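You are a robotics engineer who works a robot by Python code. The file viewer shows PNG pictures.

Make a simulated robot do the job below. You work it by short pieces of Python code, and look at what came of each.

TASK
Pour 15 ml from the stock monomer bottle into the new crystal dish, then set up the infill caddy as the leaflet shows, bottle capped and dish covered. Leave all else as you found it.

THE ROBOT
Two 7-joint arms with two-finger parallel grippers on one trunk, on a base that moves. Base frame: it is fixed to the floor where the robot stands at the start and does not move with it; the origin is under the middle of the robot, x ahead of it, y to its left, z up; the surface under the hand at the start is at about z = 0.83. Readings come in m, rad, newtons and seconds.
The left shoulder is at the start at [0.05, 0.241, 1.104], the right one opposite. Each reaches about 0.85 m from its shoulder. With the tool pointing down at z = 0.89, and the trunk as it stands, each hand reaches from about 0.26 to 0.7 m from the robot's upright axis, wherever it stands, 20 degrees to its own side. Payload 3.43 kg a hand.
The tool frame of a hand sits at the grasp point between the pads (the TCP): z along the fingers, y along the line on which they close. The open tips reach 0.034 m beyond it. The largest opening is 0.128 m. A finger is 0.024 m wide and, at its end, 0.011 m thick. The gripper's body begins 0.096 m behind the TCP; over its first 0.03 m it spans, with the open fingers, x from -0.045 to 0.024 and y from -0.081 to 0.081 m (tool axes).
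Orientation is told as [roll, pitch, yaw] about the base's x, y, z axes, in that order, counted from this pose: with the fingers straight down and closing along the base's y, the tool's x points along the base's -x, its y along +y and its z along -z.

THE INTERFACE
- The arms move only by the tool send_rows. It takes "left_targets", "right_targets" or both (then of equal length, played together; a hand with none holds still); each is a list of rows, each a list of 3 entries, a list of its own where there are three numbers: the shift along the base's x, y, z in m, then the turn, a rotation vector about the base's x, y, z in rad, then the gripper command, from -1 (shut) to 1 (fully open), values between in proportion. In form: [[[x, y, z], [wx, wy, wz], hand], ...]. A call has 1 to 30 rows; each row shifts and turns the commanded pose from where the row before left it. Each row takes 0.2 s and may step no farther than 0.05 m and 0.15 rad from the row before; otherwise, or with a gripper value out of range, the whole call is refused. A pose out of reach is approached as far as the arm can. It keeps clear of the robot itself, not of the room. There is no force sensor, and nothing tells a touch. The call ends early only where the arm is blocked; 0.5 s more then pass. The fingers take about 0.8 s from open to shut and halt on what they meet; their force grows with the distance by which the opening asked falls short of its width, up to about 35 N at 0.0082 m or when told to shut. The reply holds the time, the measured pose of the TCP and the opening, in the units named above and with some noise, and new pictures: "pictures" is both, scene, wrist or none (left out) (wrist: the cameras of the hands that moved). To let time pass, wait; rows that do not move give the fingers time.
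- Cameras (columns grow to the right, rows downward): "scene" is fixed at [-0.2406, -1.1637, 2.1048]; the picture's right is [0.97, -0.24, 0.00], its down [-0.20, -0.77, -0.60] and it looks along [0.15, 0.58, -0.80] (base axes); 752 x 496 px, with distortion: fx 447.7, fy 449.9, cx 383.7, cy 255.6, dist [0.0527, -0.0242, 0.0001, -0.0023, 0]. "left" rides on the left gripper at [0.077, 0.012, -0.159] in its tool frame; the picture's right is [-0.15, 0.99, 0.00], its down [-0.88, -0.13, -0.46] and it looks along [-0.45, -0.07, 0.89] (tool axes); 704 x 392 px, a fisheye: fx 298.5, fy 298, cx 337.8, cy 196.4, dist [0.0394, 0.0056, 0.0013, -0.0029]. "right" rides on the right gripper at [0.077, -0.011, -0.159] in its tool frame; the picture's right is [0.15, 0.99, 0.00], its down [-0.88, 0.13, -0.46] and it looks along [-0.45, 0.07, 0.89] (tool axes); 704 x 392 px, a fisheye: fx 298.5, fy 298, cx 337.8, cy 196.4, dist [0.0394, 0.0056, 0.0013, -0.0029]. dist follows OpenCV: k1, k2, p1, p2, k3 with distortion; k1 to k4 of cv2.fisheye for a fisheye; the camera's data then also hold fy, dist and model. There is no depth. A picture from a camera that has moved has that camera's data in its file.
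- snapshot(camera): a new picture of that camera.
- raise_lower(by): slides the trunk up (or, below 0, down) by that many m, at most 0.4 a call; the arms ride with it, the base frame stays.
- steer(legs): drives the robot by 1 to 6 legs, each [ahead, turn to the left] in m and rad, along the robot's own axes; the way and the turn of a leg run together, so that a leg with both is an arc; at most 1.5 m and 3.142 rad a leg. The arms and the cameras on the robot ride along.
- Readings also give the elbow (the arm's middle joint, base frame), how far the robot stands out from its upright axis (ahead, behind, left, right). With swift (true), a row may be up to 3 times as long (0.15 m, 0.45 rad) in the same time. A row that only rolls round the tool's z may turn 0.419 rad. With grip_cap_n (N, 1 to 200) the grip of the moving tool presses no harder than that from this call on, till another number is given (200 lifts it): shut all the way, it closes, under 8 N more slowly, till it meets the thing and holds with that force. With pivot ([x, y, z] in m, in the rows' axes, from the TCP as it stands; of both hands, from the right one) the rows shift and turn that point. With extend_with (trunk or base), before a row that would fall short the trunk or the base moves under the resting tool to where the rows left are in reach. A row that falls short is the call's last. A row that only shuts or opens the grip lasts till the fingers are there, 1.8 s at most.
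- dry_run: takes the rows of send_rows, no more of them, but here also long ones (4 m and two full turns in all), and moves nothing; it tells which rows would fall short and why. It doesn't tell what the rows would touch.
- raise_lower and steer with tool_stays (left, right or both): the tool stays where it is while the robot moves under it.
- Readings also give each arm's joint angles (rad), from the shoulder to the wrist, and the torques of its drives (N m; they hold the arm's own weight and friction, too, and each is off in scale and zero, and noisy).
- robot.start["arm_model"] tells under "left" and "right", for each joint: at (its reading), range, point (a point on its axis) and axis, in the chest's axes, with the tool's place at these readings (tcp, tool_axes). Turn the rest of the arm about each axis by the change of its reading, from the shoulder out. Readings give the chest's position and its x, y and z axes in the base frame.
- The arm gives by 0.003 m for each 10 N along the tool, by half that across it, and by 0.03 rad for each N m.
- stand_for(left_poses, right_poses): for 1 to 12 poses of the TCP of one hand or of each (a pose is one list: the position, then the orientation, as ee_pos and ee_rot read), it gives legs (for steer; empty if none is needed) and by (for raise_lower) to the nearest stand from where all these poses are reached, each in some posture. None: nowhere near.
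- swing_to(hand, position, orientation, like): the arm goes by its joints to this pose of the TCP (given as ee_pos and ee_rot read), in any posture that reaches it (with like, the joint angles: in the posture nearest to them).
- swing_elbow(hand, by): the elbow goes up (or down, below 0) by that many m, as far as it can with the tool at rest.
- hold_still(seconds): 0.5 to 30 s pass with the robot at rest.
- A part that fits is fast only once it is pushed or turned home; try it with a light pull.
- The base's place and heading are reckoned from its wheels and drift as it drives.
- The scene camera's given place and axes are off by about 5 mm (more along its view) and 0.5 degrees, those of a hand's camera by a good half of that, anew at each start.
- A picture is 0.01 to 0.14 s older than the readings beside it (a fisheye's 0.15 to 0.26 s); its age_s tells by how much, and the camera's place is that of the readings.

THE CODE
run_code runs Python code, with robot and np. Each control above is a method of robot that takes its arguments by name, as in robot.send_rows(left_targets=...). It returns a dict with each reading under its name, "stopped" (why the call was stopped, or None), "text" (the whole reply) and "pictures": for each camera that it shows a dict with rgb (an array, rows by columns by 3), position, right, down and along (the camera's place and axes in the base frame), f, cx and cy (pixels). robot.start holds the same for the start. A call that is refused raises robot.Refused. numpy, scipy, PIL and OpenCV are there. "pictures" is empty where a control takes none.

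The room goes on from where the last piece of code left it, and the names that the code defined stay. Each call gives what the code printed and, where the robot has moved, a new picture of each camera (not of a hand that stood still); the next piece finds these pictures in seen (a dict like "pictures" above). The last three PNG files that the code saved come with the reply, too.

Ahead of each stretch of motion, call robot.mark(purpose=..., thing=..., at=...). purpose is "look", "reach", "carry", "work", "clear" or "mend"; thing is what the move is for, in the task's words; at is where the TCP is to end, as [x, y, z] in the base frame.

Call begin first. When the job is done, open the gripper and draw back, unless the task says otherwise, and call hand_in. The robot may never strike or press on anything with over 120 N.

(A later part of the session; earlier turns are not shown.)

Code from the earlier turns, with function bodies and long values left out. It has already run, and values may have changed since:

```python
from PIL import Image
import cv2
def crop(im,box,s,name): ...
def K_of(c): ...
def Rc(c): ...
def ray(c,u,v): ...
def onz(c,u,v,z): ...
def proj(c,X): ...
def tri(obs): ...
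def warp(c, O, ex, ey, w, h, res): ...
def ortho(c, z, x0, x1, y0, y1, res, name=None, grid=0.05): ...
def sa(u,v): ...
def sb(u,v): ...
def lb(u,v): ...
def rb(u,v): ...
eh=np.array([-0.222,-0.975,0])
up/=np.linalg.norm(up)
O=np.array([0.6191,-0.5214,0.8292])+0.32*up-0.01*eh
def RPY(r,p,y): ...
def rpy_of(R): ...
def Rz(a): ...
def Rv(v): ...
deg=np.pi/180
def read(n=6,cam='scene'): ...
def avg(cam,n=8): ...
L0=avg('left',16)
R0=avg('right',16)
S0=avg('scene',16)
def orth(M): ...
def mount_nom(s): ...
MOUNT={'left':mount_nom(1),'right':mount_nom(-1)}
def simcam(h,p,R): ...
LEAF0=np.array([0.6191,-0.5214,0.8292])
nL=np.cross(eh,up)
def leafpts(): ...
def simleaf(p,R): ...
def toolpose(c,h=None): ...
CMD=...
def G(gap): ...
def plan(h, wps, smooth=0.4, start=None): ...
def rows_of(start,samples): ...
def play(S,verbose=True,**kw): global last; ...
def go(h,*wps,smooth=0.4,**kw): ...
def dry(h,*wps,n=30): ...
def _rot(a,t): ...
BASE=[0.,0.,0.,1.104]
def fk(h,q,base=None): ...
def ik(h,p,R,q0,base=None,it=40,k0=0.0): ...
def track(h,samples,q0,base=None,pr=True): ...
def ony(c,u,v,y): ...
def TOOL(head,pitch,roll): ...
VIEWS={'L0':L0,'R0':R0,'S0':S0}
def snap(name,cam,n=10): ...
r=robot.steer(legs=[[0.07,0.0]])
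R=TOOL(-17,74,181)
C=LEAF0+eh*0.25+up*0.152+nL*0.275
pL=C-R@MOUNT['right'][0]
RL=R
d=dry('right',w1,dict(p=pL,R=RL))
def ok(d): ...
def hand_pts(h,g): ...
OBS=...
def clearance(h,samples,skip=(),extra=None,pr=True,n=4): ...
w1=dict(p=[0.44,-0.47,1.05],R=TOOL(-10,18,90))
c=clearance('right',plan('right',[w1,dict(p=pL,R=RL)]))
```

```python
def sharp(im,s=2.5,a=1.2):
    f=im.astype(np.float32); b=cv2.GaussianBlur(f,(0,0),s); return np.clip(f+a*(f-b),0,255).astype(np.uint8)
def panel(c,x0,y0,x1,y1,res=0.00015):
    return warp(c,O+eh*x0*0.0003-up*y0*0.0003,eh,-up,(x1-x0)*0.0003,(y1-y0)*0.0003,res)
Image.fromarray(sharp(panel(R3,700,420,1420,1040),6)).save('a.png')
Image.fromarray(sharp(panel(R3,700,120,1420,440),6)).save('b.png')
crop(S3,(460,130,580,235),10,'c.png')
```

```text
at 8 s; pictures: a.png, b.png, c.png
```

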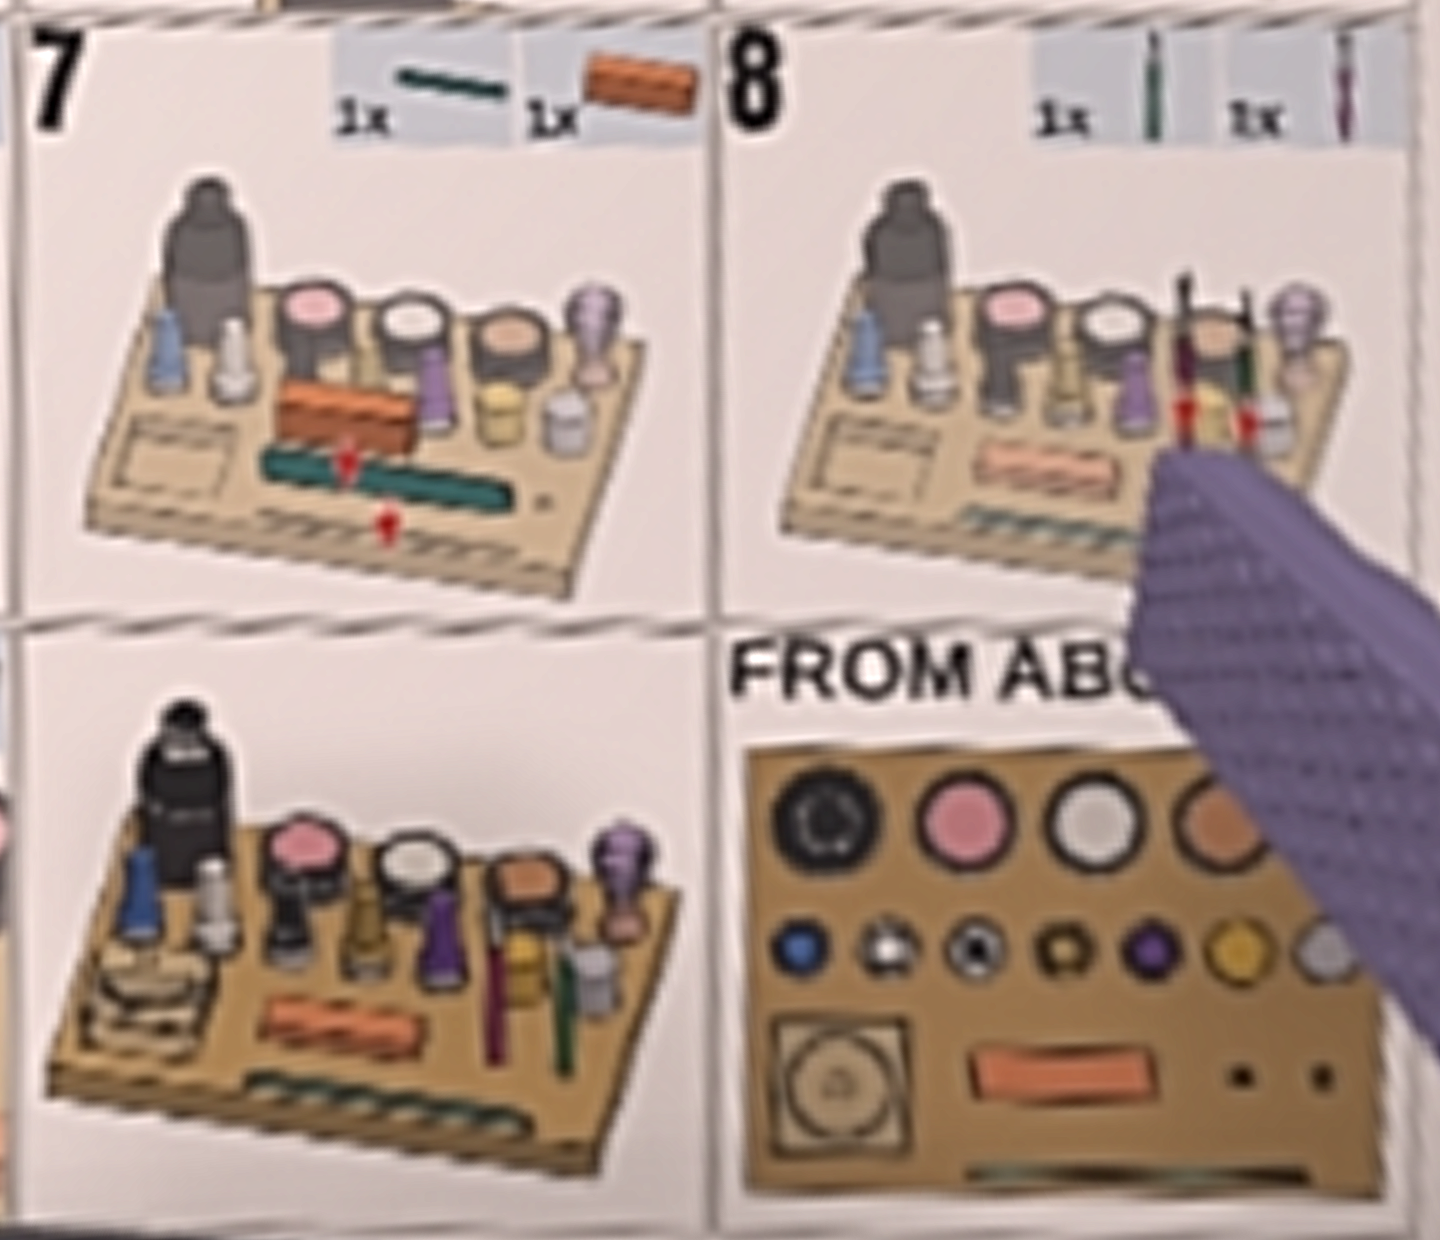

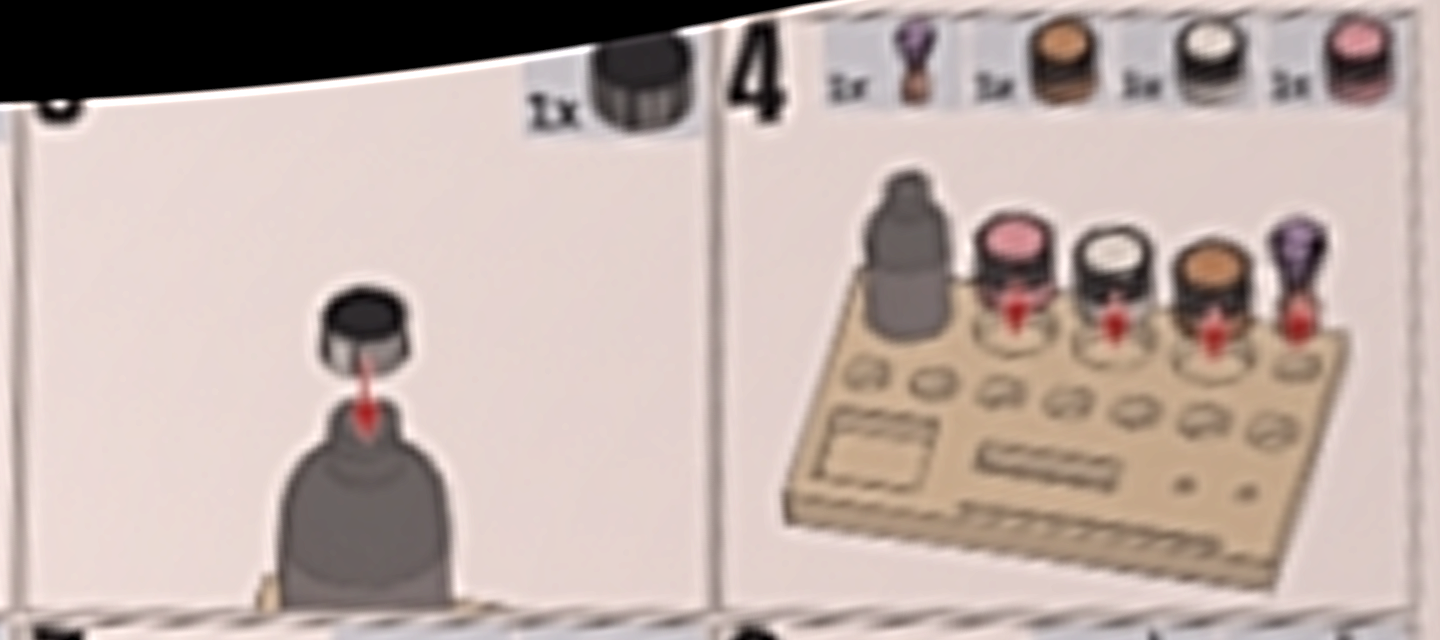

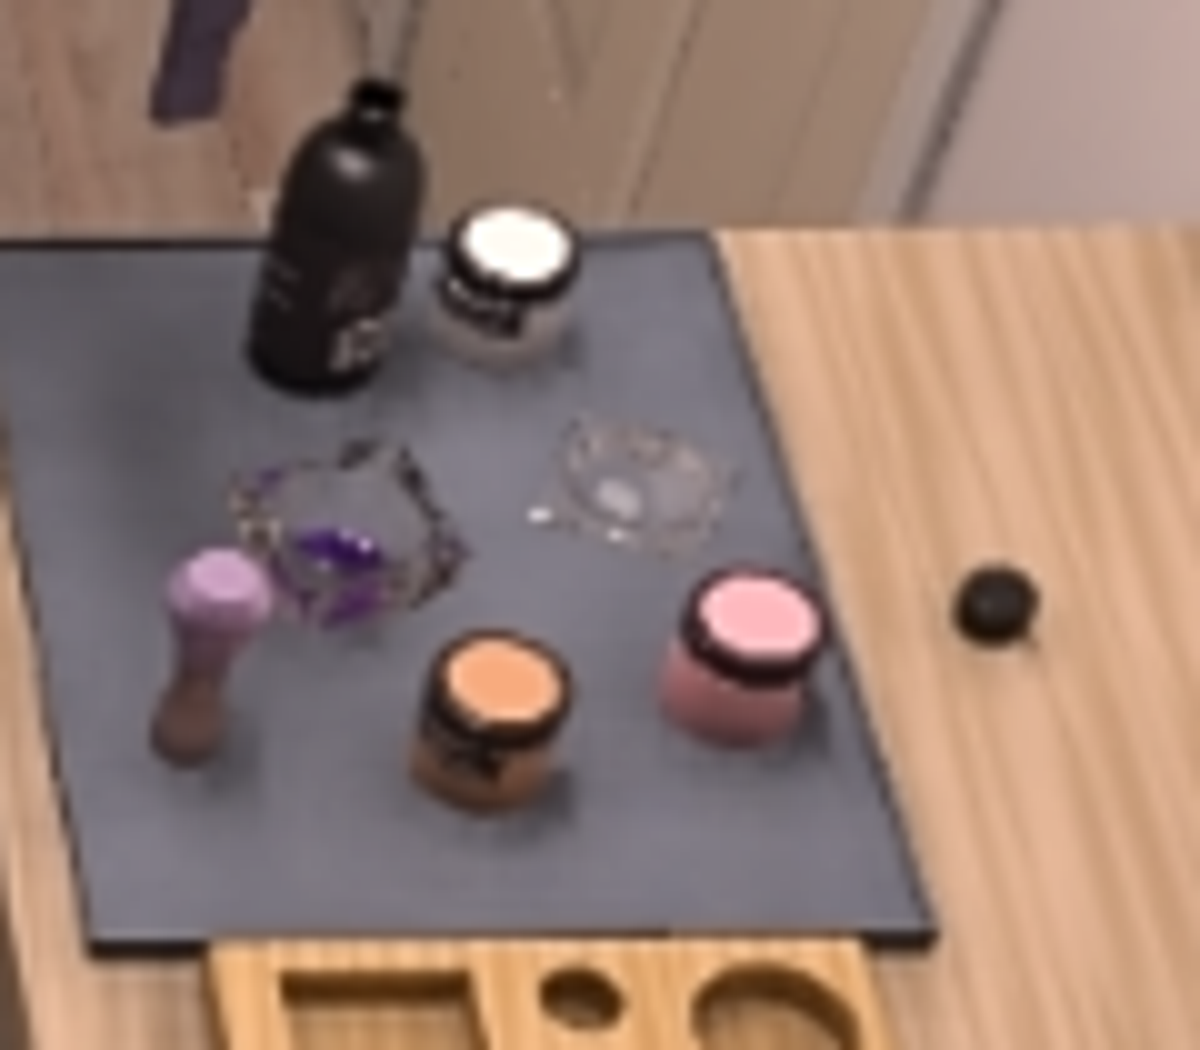

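```python
def cadpt(f,a,l,z=0):  # caddy frame: origin front-left top corner, a into the desk, l to the left
    a=np.asarray(a,float);l=np.asarray(l,float);c,s=np.cos(f[3]),np.sin(f[3])
    return np.stack([f[0]+c*a-s*l,f[1]+s*a+c*l,f[2]+z+0*a],-1)
CF=np.array([0.3778,-0.1905,0.854,-13.2*deg])
def cadview(c,f,res=0.0005,z=0):
    ea=cadpt(f,1,0)-cadpt(f,0,0); el=cadpt(f,0,1)-cadpt(f,0,0)
    return warp(c,cadpt(f,0.26,0.02,z),-el,-ea,0.38,0.28,res)
ims=[cadview(c,CF) for c in (R1,R2,L3,S3)]
Image.fromarray(np.vstack([np.hstack(ims[:2]),np.hstack(ims[2:])])).save('a.png')
crop(L3,(150,100,440,290),5,'b.png')
```

```text
at 8 s; pictures: a.png, b.png
```

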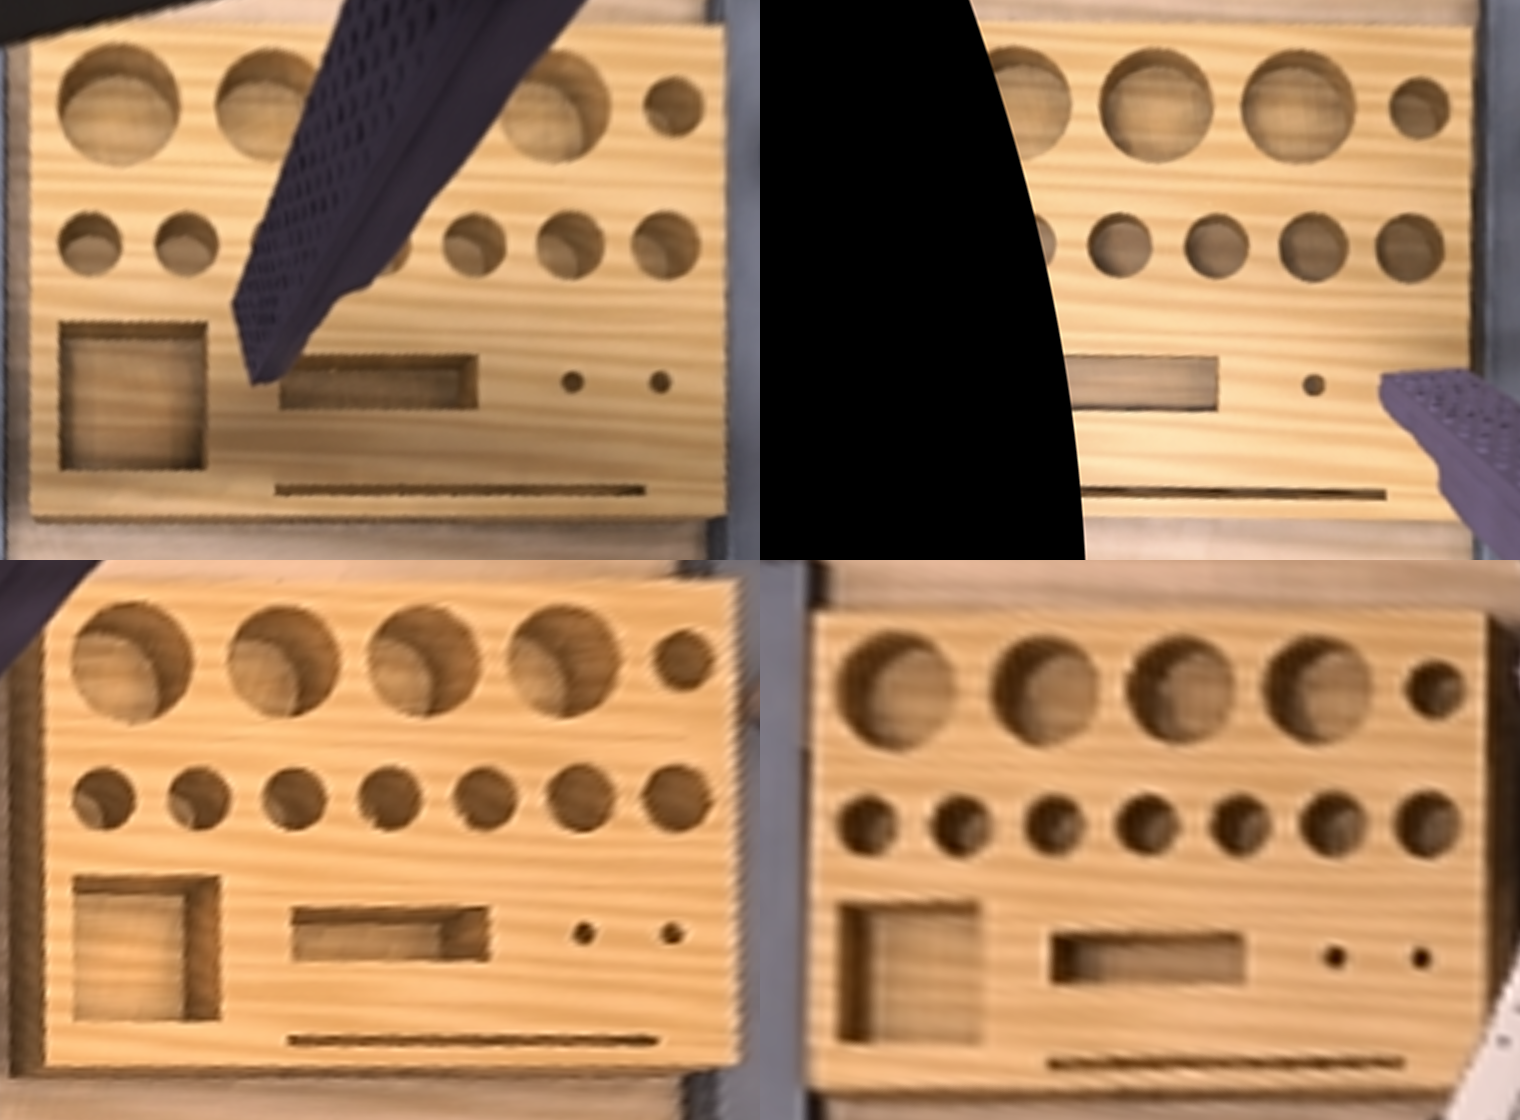

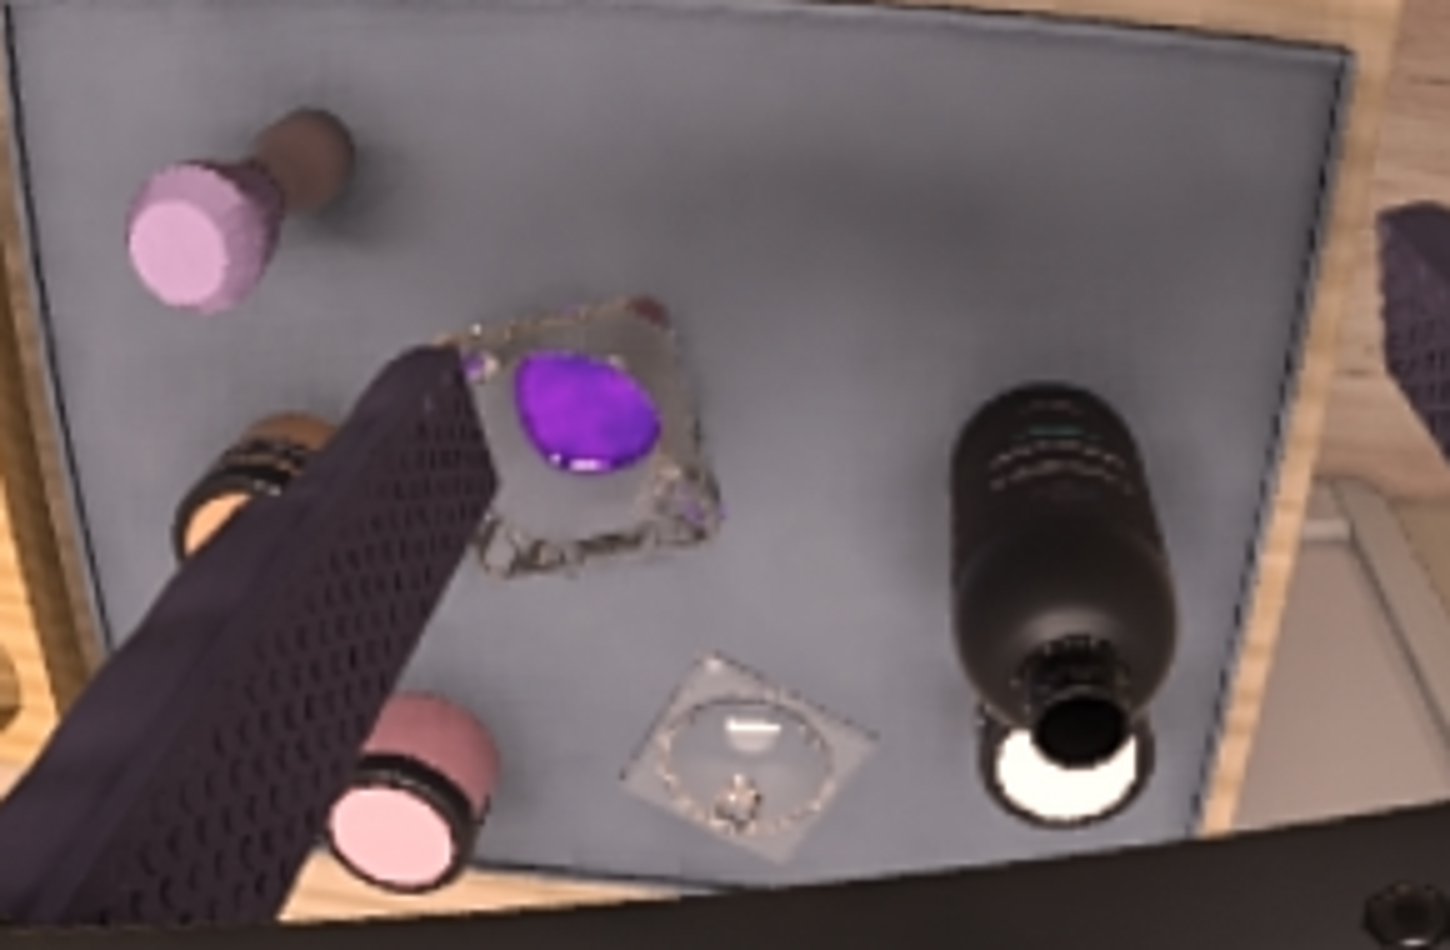

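```python
def toolcam(h,c,mount=None):
    t,M=mount or MOUNT[h]; d=dict(c); d.update(position=t,right=M[:,0],down=M[:,1],along=M[:,2]); return d
def overlay(c,curves,box,s,name=None,pts=(),gamma=1.0):
    rgb=c['rgb']
    if gamma!=1: rgb=(255*(rgb/255.)**gamma).astype(np.uint8)
    im=np.array(Image.fromarray(rgb).crop(box).resize((int((box[2]-box[0])*s),int((box[3]-box[1])*s)),Image.BICUBIC))
    cols=[(0,255,0),(255,255,0),(0,255,255),(255,0,255),(255,128,0)]
    for i,X in enumerate(curves):
        uv=(proj(c,X)-box[:2]+0.5)*s-0.5
        cv2.polylines(im,[(uv*16).round().astype(np.int32)],False,cols[i%5] if len(curves)<12 else cols[0],1,cv2.LINE_AA,4)
    for p in pts:
        uv=(np.array(p)-box[:2]+0.5)*s-0.5; cv2.circle(im,tuple(int(x) for x in uv.round()),1,(255,0,0),-1)
    if name: Image.fromarray(im).save(name)
    return im
def poly(P_,n=10,closed=False):
    P_=list(P_)+([P_[0]] if closed else []); return np.vstack([np.linspace(P_[i],P_[i+1],n) for i in range(len(P_)-1)])
def fingers(gap): return [poly([[x,s*gap/2,z] for x,z in[(-.012,-.08),(-.012,.034),(.012,.034),(.012,-.08)]]) for s in(-1,1)]+[poly([[x,s*(gap/2+y),z] for x,y,z in[(-.012,0,.034),(-.012,.011,.034),(.012,.011,.034),(.012,0,.034)]]) for s in(-1,1)]
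a=[overlay(toolcam('right',R3),fingers(0.128),b,7) for b in[(170,120,270,220),(410,140,510,240)]]
b=[overlay(toolcam('left',L3),fingers(0.128),b,7,gamma=0.6) for b in[(170,140,270,240),(410,120,510,220)]]
Image.fromarray(np.vstack([np.hstack(a),np.hstack(b)])).save('a.png')
```

```text
at 8 s; pictures: a.png
```

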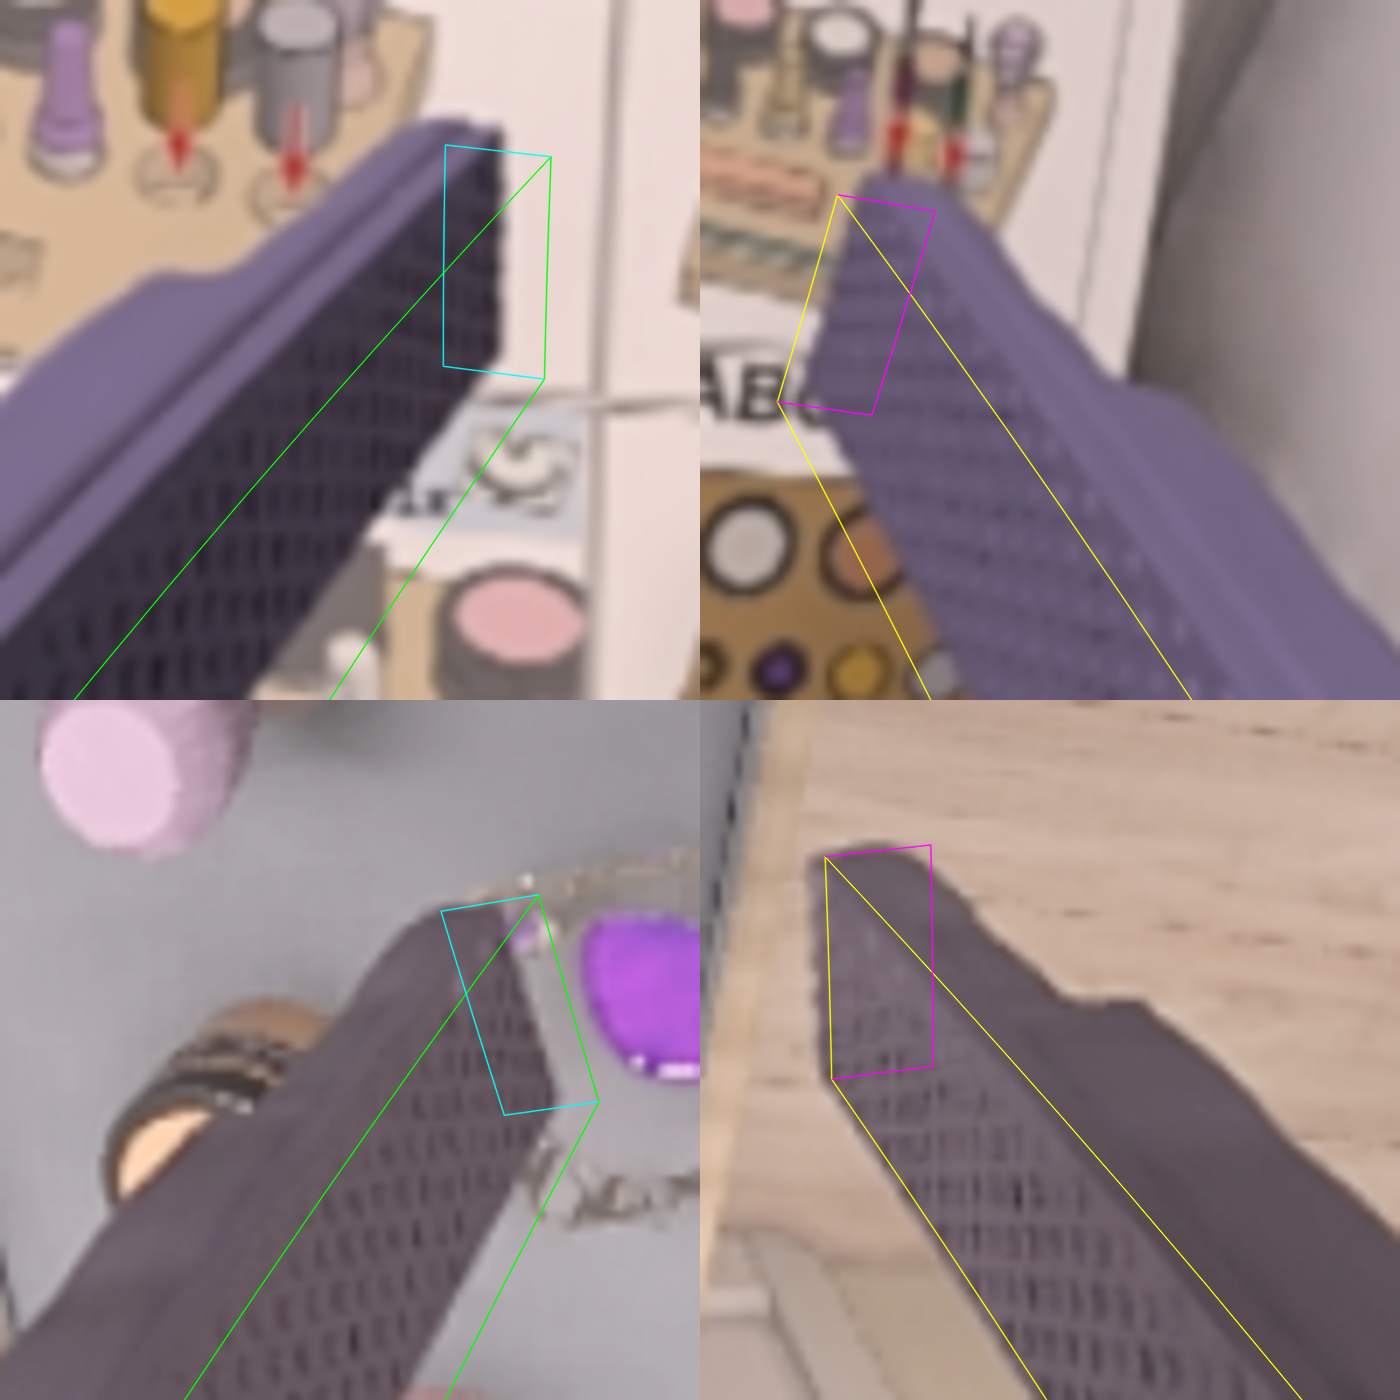

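```python
from scipy.ndimage import map_coordinates, gaussian_filter
from scipy.optimize import least_squares
import scipy.sparse as sp
def px(u,v): return 0.26-v*0.0005,0.02-u*0.0005
GEO={}
for n,(u,v,r_) in dict(H1=(118,105,60.5),H2=(271,105,56),H3=(412,105,56),H4=(554,106,56),H5=(674,106,30),s1=(90,244,32),s2=(186,244,32),s3=(283,244,32),s4=(379,245,32),s5=(475,245,32),s6=(571,245,34),s7=(666,245,34),b1=(573,382,11),b2=(660,382,11)).items():
    GEO[n]=np.array([*px(u,v),r_*0.0005])
for n,(u0,u1,v0,v1) in dict(sq=(59,207,322,470),buf=(281,478,355,409),slot=(276,646,485,496)).items():
    GEO[n]=np.array([*px((u0+u1)/2,(v0+v1)/2),(v1-v0)*0.00025,(u1-u0)*0.00025])
GEO0={k:v.copy() for k,v in GEO.items()}
# samples: feature name, unit coords; local point = centre + unit*size
FN=list(GEO); SM=[]
for i,n in enumerate(FN):
    g=GEO[n]
    if len(g)==3:
        for t in np.linspace(0,2*np.pi,28 if g[2]>0.02 else 18 if g[2]>0.01 else 10,endpoint=False): SM.append([i,np.cos(t),np.sin(t),np.cos(t),np.sin(t)])
    else:
        for s in(-1,1):
            for t in np.linspace(-.88,.88,12): SM.append([i,s,t,s,0])
            for t in (np.linspace(-.75,.75,8 if n=='sq' else 4) if n!='slot' else [0]): SM.append([i,t,s,0,s])
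SM=np.array(SM); SI=SM[:,0].astype(int)
def geoarr(GE): return np.array([[g[0],g[1],g[2],g[-1]] for g in (GE[n] for n in FN)])
def cadsamples(f,GA,idx=slice(None)):
    g=GA[SI[idx]]; s=SM[idx]; return cadpt(f,g[:,0]+s[:,1]*g[:,2],g[:,1]+s[:,2]*g[:,3])
def cadcurves(f=None):
    f=CF if f is None else f; out=[]
    for n,g in GEO.items():
        if len(g)==3: t=np.linspace(0,2*np.pi,60); out.append(cadpt(f,g[0]+g[2]*np.cos(t),g[1]+g[2]*np.sin(t)))
        else: q=poly([[g[0]+a*g[2],g[1]+b*g[3]] for a,b in[(-1,-1),(-1,1),(1,1),(1,-1)]],closed=True); out.append(cadpt(f,q[:,0],q[:,1]))
    return out
def samp(img,uv): return map_coordinates(img,[uv[...,1],uv[...,0]],order=3 if img.ndim==2 else 1,mode='nearest')
def woodmask(rgb):
    f=rgb.astype(float)+1; return (f[...,0]/f[...,2]>1.22)&(f[...,1]/f[...,2]>1.1)&(f[...,0]>45)&(f[...,0]/f[...,1]<1.62)&(f[...,0]/f[...,1]>1.05)
def cad_edges(c,f,rng=3.0,skip=(),coarse=0):
    GA=geoarr(GEO); X=cadsamples(f,GA); Nw=cadpt(f,SM[:,3],SM[:,4])-cadpt(f,0,0); T=np.cross([0,0,1.],Nw)
    gray=c['rgb'].astype(float)@[0.4,0.45,0.15]; wm=woodmask(c['rgb']).astype(float); H,W=gray.shape
    def geom(X):
        uv=proj(c,X); t=proj(c,X+T*1e-4)-uv; n=np.stack([t[:,1],-t[:,0]],1); n/=np.linalg.norm(n,axis=1)[:,None]
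        n*=np.sign(((proj(c,X+Nw*1e-4)-uv)*n).sum(1))[:,None]; return uv,n
    if coarse:
        best=(-1e9,0); lg=np.log(gaussian_filter(gray,0.7)+10)
        for dx in np.arange(-coarse,coarse+1e-6,0.001):
            for dy in np.arange(-coarse,coarse+1e-6,0.001):
                uv,n=geom(X+[dx,dy,0]); a=(uv+1.2*n).T[::-1]; b=(uv-1.2*n).T[::-1]
                s=(np.clip(map_coordinates(lg,a,order=1)-map_coordinates(lg,b,order=1),-.3,.3)*map_coordinates(wm,a,order=0)*map_coordinates(wm,b,order=0)).sum()
                if s>best[0]: best=(s,[dx,dy,0])
        X=X+best[1]
    uv,n=geom(X); s=np.arange(-rng-1,rng+1.01,0.25); Pp=uv[:,None]+s[None,:,None]*n[:,None]
    prof=samp(gray,Pp); d=prof[:,4:]-prof[:,:-4]; d=d[:,2:-2]; ss=s[4:-4]; k=d.argmax(1); ii=np.arange(len(k))
    good=(k>0)&(k<d.shape[1]-1)&(uv[:,0]>5)&(uv[:,0]<W-6)&(uv[:,1]>4)&(uv[:,1]<H-5)
    k=np.clip(k,1,d.shape[1]-2); y0,y1,y2=d[ii,k-1],d[ii,k],d[ii,k+1]; off=ss[k]+0.25*0.5*(y0-y2)/np.minimum(y0-2*y1+y2,-1e-6)
    e=uv+off[:,None]*n; good&=(y1/prof.mean(1)>0.05)
    for o in(-1.5,0,2.5): good&=map_coordinates(wm,(e+o*n).T[::-1],order=1)>0.9
    good&=((X-c['position'])@c['along']>0.02)
    for nm in skip: good&=SI!=FN.index(nm)
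    idx=np.where(good)[0]; return idx,e[idx],n[idx]
# calibration state
CAL={'left':np.zeros(6),'right':np.zeros(6),'scene':np.zeros(6)}; STAND={0:np.zeros(3)}; CUR=1; VN={}; FING=np.zeros(3)
for n in ('L0','R0'): VIEWS[n]['stand']=0
for n in ('L1','R1','R2','R3','L3'): VIEWS[n]['stand']=1
for n in ('S0','S1','S3'): VIEWS[n]['stand']=-1
def truecam(c,cal=None,vn=None,st=None):
    cal=CAL[c['cam']] if cal is None else cal; R=orth(Rc(c)); p=np.array(c['position'],float)
    if vn is not None:
        lever=R@np.array([0.0,0.005,0.177]); p=p+vn[:3]-np.cross(vn[3:],lever); R=Rv(vn[3:])@R
    p=p+R@cal[:3]; R=R@Rv(cal[3:])
    if st is None and c.get('stand',CUR) in STAND: st=STAND[c.get('stand',CUR)]
    if st is not None:
        o=np.array([0.45,-0.38,0]); p=Rz(st[2])@(p-o)+o+[st[0],st[1],0]; R=Rz(st[2])@R
    d=dict(c); d.update(position=p,right=R[:,0],down=R[:,1],along=R[:,2]); return d
def TC(n): return truecam(VIEWS[n],vn=VN.get(n))
def truemount(h,cal=None):
    cal=CAL[h] if cal is None else cal; t,M=MOUNT[h]; return t+M@cal[:3],M@Rv(cal[3:])
def fo(box,off,pts): return [((u-off[0]+.5)/7-.5+box[0],(v-off[1]+.5)/7-.5+box[1]) for u,v in pts]
FOBS={'right':[(-1,fo((170,120),(0,0),[(503,128),(501,360),(250,697),(375,522)])),(1,fo((410,140),(700,0),[(862,178),(803,388),(968,697),(890,535)]))],
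      'left':[(-1,fo((170,140),(0,700),[(500,905),(557,1112),(403,1397),(480,1245)])),(1,fo((410,120),(700,700),[(808,858),(817,1080),(1025,1397),(915,1235)]))]}
def finger_res(h,cal,fg):
    c=toolcam(h,L0,truemount(h,cal)); out=[]
    for s,pts in FOBS[h]:
        y=s*(0.064+fg[0]); w=0.012+fg[1]; z=0.034+fg[2]
        out+=list(proj(c,[w,y,z])[0]-pts[0])+list(proj(c,[-w,y,z])[0]-pts[1])
        for q in pts[2:]:
            d=ray(c,*q); X=c['position']+d*(y-c['position'][1])/d[1]; uv=proj(c,[[-w,y,X[2]],[-w,y,X[2]+0.001]]); t=uv[1]-uv[0]; t/=np.linalg.norm(t); out.append(0.5*(t[0]*(uv[0]-q)[1]-t[1]*(uv[0]-q)[0]))
    return np.array(out)/0.5
EDG={}; PTS={}; PTX={}
def BA(free_geo=True,verbose=True):
    global CF,FING
    names=sorted(set(EDG)|{o[0] for v in PTS.values() for o in v}); B={}
    for k in CAL: B['cal',k]=(CAL[k],np.zeros(6),np.array([.003,.003,.006,.005,.005,.005])*(1.8 if k=='scene' else 1))
    for k in STAND: B['st',k]=(STAND[k],np.zeros(3),np.array([.003,.003,.004]) if (k==0 and CUR==1) else np.array([.03,.03,.05]))
    for n in names:
        if VIEWS[n]['cam']!='scene': B['vn',n]=(VN.get(n,np.zeros(6)),np.zeros(6),np.array([.0007]*3+[.0015]*3))
    B['cf',0]=(CF,CF.copy(),np.ones(4)); B['fg',0]=(FING,np.zeros(3),np.array([.001,.0005,.001]))
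    if free_geo:
        for n in FN: B['geo',n]=(GEO[n],GEO0[n],np.ones(len(GEO[n]))*0.003)
    for n in PTS: B['pt',n]=(PTX[n],PTX[n].copy(),np.ones(3))
    sl={};o=0
    for k,v in B.items(): sl[k]=slice(o,o+len(v[0]));o+=len(v[0])
    x=np.concatenate([v[0] for v in B.values()]); mu=np.concatenate([v[1] for v in B.values()]); sg=np.concatenate([v[2] for v in B.values()])
    def vkeys(n):
        c=VIEWS[n]; return [k for k in [('cal',c['cam']),('vn',n),('st',c.get('stand',CUR))] if k in sl]
    def vcam(n,x):
        c=VIEWS[n]; g=lambda k: x[sl[k]] if k in sl else None
        return truecam(c,g(('cal',c['cam'])),g(('vn',n)),g(('st',c.get('stand',CUR))))
    def fe(n):
        def f(x):
            GA=geoarr({m:x[sl['geo',m]] for m in FN} if free_geo else GEO); idx,e,nn=EDG[n]
            return ((proj(vcam(n,x),cadsamples(x[sl['cf',0]],GA,idx))-e)*nn).sum(1)/0.6
        return f
    blocks=[(n,fe(n),vkeys(n)+[('cf',0)]+([('geo',m) for m in FN] if free_geo else [])) for n in EDG]
    for h in('left','right'): blocks.append(('fing'+h,(lambda x,h=h:finger_res(h,x[sl['cal',h]],x[sl['fg',0]])),[('cal',h),('fg',0)]))
    for m,obs in PTS.items():
        for (n,u,v) in obs: blocks.append(('pt',(lambda x,n=n,m=m,u=u,v=v:(proj(vcam(n,x),x[sl['pt',m]])[0]-[u,v])/0.5),vkeys(n)+[('pt',m)]))
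    for it in range(4):
        A=np.diag(1/sg**2); b=-(x-mu)/sg**2; rms={}
        for nm,f,keys in blocks:
            r0=f(x); ids=np.concatenate([np.arange(sl[k].start,sl[k].stop) for k in keys]); J=np.zeros((len(r0),len(ids)))
            for j,i in enumerate(ids):
                x2=x.copy(); x2[i]+=1e-6; J[:,j]=(f(x2)-r0)/1e-6
            w=1/(1+(r0/(1.0 if it>1 and nm in EDG else 4))**2) if it else np.ones(len(r0))
            A[np.ix_(ids,ids)]+=J.T@(J*w[:,None]); b[ids]-=J.T@(w*r0); rms.setdefault(nm,[]).extend(np.abs(r0))
        x=x+np.linalg.solve(A,b)
    sd=np.sqrt(np.diag(np.linalg.inv(A)))
    for (k,n),s in sl.items():
        if k=='cal': CAL[n]=x[s]
        if k=='st': STAND[n]=x[s]
        if k=='vn': VN[n]=x[s]
        if k=='geo': GEO[n]=x[s]
        if k=='pt': PTX[n]=x[s]
    CF=x[sl['cf',0]]; FING=x[sl['fg',0]]
    if verbose:
        print('med res',{n:round(float(np.median(v)),2) for n,v in rms.items()})
        for k in CAL: print(k,(CAL[k]*1000).round(1),'+-',(sd[sl['cal',k]]*1000).round(1))
        print('CF',CF,CF[3]/deg,'fing',FING*1000,'stand',{k:(v*1000).round(1) for k,v in STAND.items()})
        if verbose>1:
            for n in VN: print(n,(VN[n]*1000).round(1))
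for n in ['L0','R0','R1','R2','L3','S3']:
    EDG[n]=cad_edges(TC(n),CF,2.5,coarse=0.015); print(n,len(EDG[n][0]))
BA()
for n in list(EDG): EDG[n]=cad_edges(TC(n),CF,1.5)
BA(verbose=2)
for n in GEO: print(n,(GEO[n]*1000).round(1))
overlay(TC('R2'),cadcurves(),(160,0,430,200),5,'a.png',pts=EDG['R2'][1]); overlay(TC('R1'),cadcurves(),(70,30,360,280),4.5,'b.png',pts=EDG['R1'][1]);
```

```text
L0 198
R0 207
R1 294
R2 215
L3 232
S3 166
med res {'L0': 0.18, 'R0': 0.15, 'R1': 0.15, 'R2': 0.18, 'L3': 0.16, 'S3': 0.2, 'fingleft': 0.34, 'fingright': 0.26}
left [ 2.6 -1.5 -0.1 -5.3  2.2  2.3] +- [0.4 0.6 2.  2.  1.6 1.4]
right [ 1.7  1.4  7.4 -0.5 -4.  -0.7] +- [0.4 0.6 1.9 1.9 1.9 1.4]
scene [ 0.1 -2.  -7.   5.9  3.9  4.3] +- [4.5 4.6 5.2 2.8 3.  3.2]
CF [ 0.3795 -0.1857  0.8575 -0.2351] -13.469092641444693 fing [ 1.3704 -0.1111 -0.358 ] stand {0: array([ 2.1, -1.1, -3.5])}
med res {'L0': 0.16, 'R0': 0.15, 'R1': 0.17, 'R2': 0.18, 'L3': 0.15, 'S3': 0.2, 'fingleft': 0.32, 'fingright': 0.26}
left [ 2.6 -1.5  0.1 -5.1  2.   2.3] +- [0.4 0.6 2.  2.  1.6 1.4]
right [ 1.7  1.4  7.5 -0.1 -4.2 -0.7] +- [0.4 0.6 1.9 1.9 1.9 1.4]
scene [-0.  -1.9 -6.2  5.4  4.1  2.4] +- [4.5 4.6 5.2 2.8 3.  3.2]
CF [ 0.3794 -0.1858  0.8573 -0.2346] -13.442221372785166 fing [ 1.318  -0.1193 -0.361 ] stand {0: array([ 2.1, -1.1, -3.7])}
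L0 [ 0.2  0.4 -0.  -0.2 -0.2  1. ]
L3 [ 0.   0.5 -0.   0.4 -0.5 -0.8]
R0 [-0.1 -0.4 -0.1  0.2 -0.1 -1.2]
R1 [ 0.2 -0.5  0.7 -0.7 -0.7 -2.4]
R2 [-0.3  0.1 -0.6 -0.5  0.8  4.1]
H1 [205.5 -42.4  30.1]
H2 [ 205.7 -117.5   27.9]
H3 [ 205.7 -186.5   27.9]
H4 [ 205.6 -255.5   27.9]
H5 [ 205.5 -314.5   14.8]
s1 [137.4 -28.4  15.5]
s2 [137.6 -75.5  15.6]
s3 [ 137.7 -122.6   15.6]
s4 [ 137.8 -169.4   15.8]
s5 [ 137.6 -216.4   15.6]
s6 [ 137.6 -263.5   16.9]
s7 [ 137.5 -310.4   16.9]
b1 [  70.5 -264.4    5.2]
b2 [  70.7 -307.5    5.1]
sq [ 63.4 -49.4  36.3  36.3]
buf [  70.7 -169.5   13.6   48.6]
slot [  17.7 -209.3    2.6   90.7]
at 8 s; pictures: a.png, b.png
```

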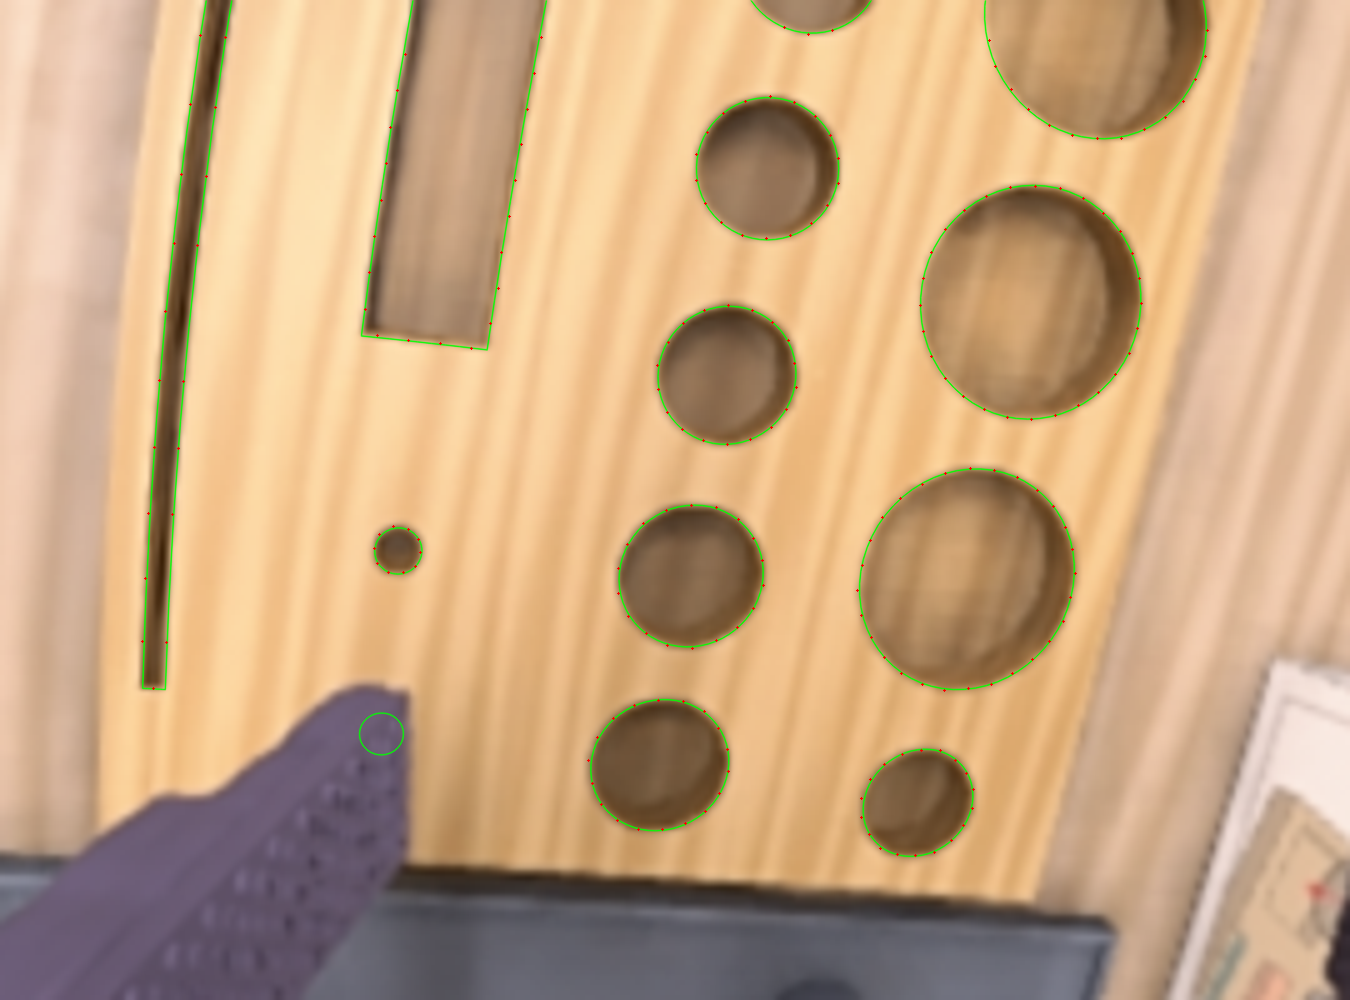

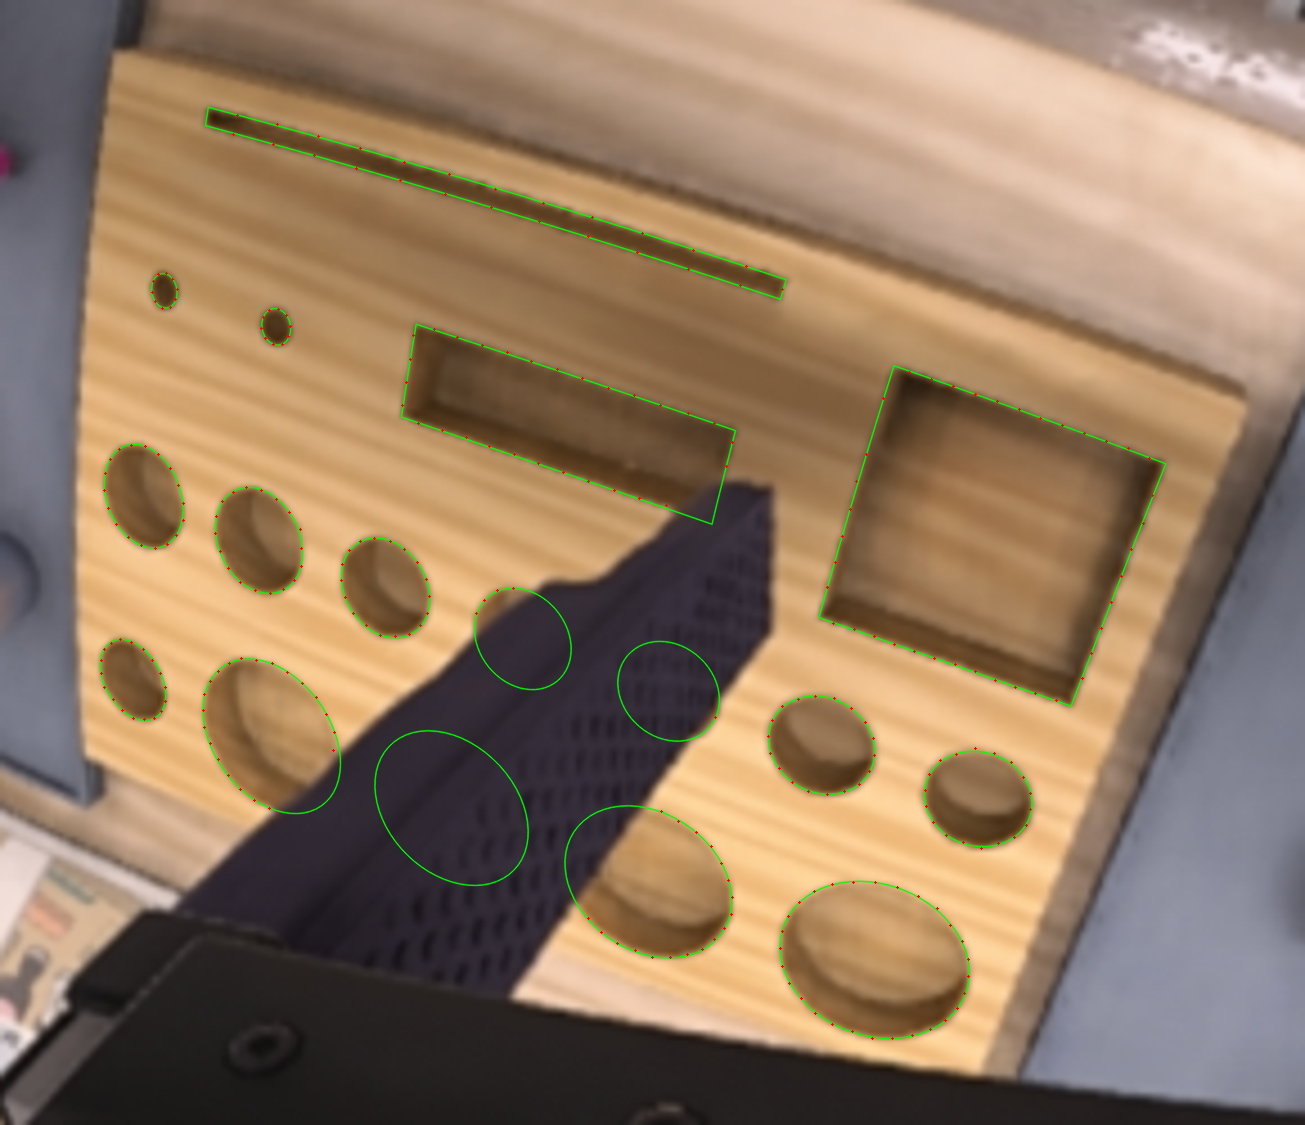

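```python
def handmask(c,gap=None):
    H,W=c['rgb'].shape[:2]; m=np.zeros((H,W),np.uint8)
    if c['cam']=='scene': return m
    h=c['cam']; gap=c.get('gap',0.128) if gap is None else gap; tc=toolcam(h,c,truemount(h))
    for s in(-1,1):
        for z0,z1,t0,t1 in[(0.034,-0.005,0.011,0.013),(-0.005,-0.1,0.02,0.021)]:
            P_=[[x,s*(gap/2+0.001+y),z] for z,t in[(z0,t0),(z1,t1)] for x in(-.012,.012) for y in(0,t)]
            cv2.fillConvexPoly(m,cv2.convexHull(proj(tc,P_).round().astype(np.int32)),1)
    body=[(60,280),(100,230),(130,236),(250,262),(400,278),(560,282),(590,335),(640,392),(20,392)] if h=='right' else [(100,335),(128,282),(260,282),(400,264),(550,232),(572,256),(572,290),(630,392),(60,392)]
    cv2.fillPoly(m,[np.array(body,np.int32)],1)
    return cv2.dilate(m,np.ones((5,5),np.uint8))
def circ(x,y,z,r,t0=0,t1=2*np.pi,n=40):
    t=np.linspace(t0,t1,n); return np.stack([x+r*np.cos(t),y+r*np.sin(t),z+0*t],1)
def facing(c,x,y): return np.arctan2(c['position'][1]-y,c['position'][0]-x)
def arc(c,x,y,z,r,side,half=75,n=24):
    a=facing(c,x,y)+(0 if side=='near' else np.pi); return circ(x,y,z,r,a-half*deg,a+half*deg,n)
def sil(c,x,y,z0,z1,r0,r1=None,n=14):
    r1=r0 if r1 is None else r1; a=facing(c,x,y); D=np.hypot(c['position'][0]-x,c['position'][1]-y); k=(r1-r0)/(z1-z0); out=[]
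    for s in(-1,1):
        z=np.linspace(z0,z1,n); r=r0+k*(z-z0); cs=(r+k*(c['position'][2]-z))/D
        if np.abs(cs).max()>0.97: continue
        b=a+s*np.arccos(cs); out.append(np.stack([x+r*np.cos(b),y+r*np.sin(b),z],1))
    return out
def fit(model,x0,cams,sig=0.01,rngs=(3,2,1.2),thr=6,gamma=1.0,verbose=True,mask=True):
    x=np.array(x0,float); mu=x.copy(); sig=np.ones(len(x))*sig; imgs=[]
    for c in cams:
        f=255*(c['rgb']/255.)**gamma; imgs.append(([f[...,k] for k in range(3)],handmask(c) if mask else np.zeros(f.shape[:2],np.uint8)))
    for rng in rngs:
        E=[]
        for c,(chs,m) in zip(cams,imgs):
            cur=model(x,c); uvs=[proj(c,X) for X in cur]; uv=np.vstack(uvs); t=np.vstack([np.gradient(u,axis=0) for u in uvs]); n=np.stack([t[:,1],-t[:,0]],1); n/=np.linalg.norm(n,axis=1)[:,None]+1e-12
            s=np.arange(-rng-.75,rng+.76,0.25); Pp=uv[:,None]+s[None,:,None]*n[:,None]
            pr=np.stack([samp(ch,Pp) for ch in chs],-1); d=np.linalg.norm(pr[:,4:]-pr[:,:-4],axis=-1); ss=s[2:-2]; k=d.argmax(1); ii=np.arange(len(k)); H,W=m.shape
            good=(k>0)&(k<d.shape[1]-1)&(uv[:,0]>3)&(uv[:,0]<W-4)&(uv[:,1]>3)&(uv[:,1]<H-4); k=np.clip(k,1,d.shape[1]-2)
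            y0,y1,y2=d[ii,k-1],d[ii,k],d[ii,k+1]; e=uv+(ss[k]+0.125*(y0-y2)/np.minimum(y0-2*y1+y2,-1e-6))[:,None]*n
            good&=(y1>thr)&(map_coordinates(m,e.T[::-1],order=0)==0); E.append((np.where(good)[0],e[good],n[good]))
        def res(x): return np.concatenate([((proj(c,np.vstack(model(x,c))[i])-e)*n).sum(1)/(0.8 if c['cam']=='scene' else 0.5) for c,(i,e,n) in zip(cams,E) if len(i)]+[(x-mu)/sig])
        r=least_squares(res,x,loss='cauchy',f_scale=1.0,x_scale=0.001); x=r.x
    if verbose: print('fit',x.round(4),'+-',(np.sqrt(np.diag(np.linalg.inv(r.jac.T@r.jac)))*1000).round(1),'n',[len(e[0]) for e in E],'med px %.2f'%(np.median(np.abs(r.fun[:-len(x)]))*0.5))
    fit.E=E; return x
def show(model,x,cams,name='a.png',size=480,gamma=1.0,pad=12,pts=True,ncol=3):
    ims=[]
    for j,c in enumerate(cams):
        cur=model(x,c); uv=proj(c,np.vstack(cur)); cen=(uv.min(0)+uv.max(0))/2; hw=int((uv.max(0)-uv.min(0)).max()/2+pad); b=(int(cen[0])-hw,int(cen[1])-hw,int(cen[0])+hw,int(cen[1])+hw)
        im=overlay(c,cur,b,size/(2*hw),gamma=gamma,pts=fit.E[j][1] if pts and hasattr(fit,'E') and len(fit.E)==len(cams) else ()); ims.append(cv2.resize(im,(size,size)))
    ncol=min(ncol,len(ims))
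    while len(ims)%ncol: ims.append(ims[0]*0)
    out=np.vstack([np.hstack(ims[i:i+ncol]) for i in range(0,len(ims),ncol)])
    if name: Image.fromarray(out).save(name)
    return out
def lc(u,v): return (TC('L3'),150+(u+.5)/5-.5,100+(v+.5)/5-.5)
def sc(u,v): return (TC('S3'),460+(u+.5)/10-.5,130+(v+.5)/10-.5)
for n,a,b in [('mouth',(1081,731),(377,97)),('wjar',(1067,768),(517,245)),('pjar',(392,834),(758,614)),('dust',(178,246),(221,576)),('purple',(588,412),(335,548)),('lidcorner',(710,655),(538,513)),('matFR',(1352,50),(0,0))][:-1]:
    print(n,tri([lc(*a),sc(*b)]))
print('ojar',tri([(TC('R1'),389,246),sc(503,680)]))
print('matcorner',tri([(TC('R1'),371.5,90.5),(TC('L3'),150,99),sc(88,945)]))
print('desk corner',tri([(TC('R1'),594,190),(TC('L3'),430,93.5),(TC('L0'),429.5,137)]))
```

```text
mouth (array([0.5583, 0.1244, 0.9713]), [array([0. , 0.2]), array([-0.,  0.])])
wjar (array([0.6373, 0.1191, 0.8849]), [array([0., 0.]), array([-0.,  0.])])
pjar (array([ 0.6369, -0.1033,  0.8852]), [array([0.1, 0.5]), array([-0.2,  0.1])])
dust (array([ 0.4214, -0.0719,  0.9287]), [array([-0. ,  0.4]), array([-0.1,  0. ])])
purple (array([ 0.5101, -0.0039,  0.8587]), [array([0. , 0.5]), array([-0.2,  0.1])])
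lidcorner (array([0.6071, 0.0085, 0.8433]), [array([0. , 0.3]), array([-0.1,  0.1])])
ojar (array([ 0.5287, -0.111 ,  0.8851]), [array([0. , 0.2]), array([-0.1,  0. ])])
matcorner (array([ 0.3507, -0.1617,  0.839 ]), [array([0.8, 0.5]), array([-0.3, -1. ]), array([0.4, 0.2])])
desk corner (array([0.4193, 0.242 , 0.832 ]), [array([ 0.1, -1.3]), array([-1. , -0.7]), array([1.3, 2.1])])
at 8 s; pictures: none, as the robot has not moved
```

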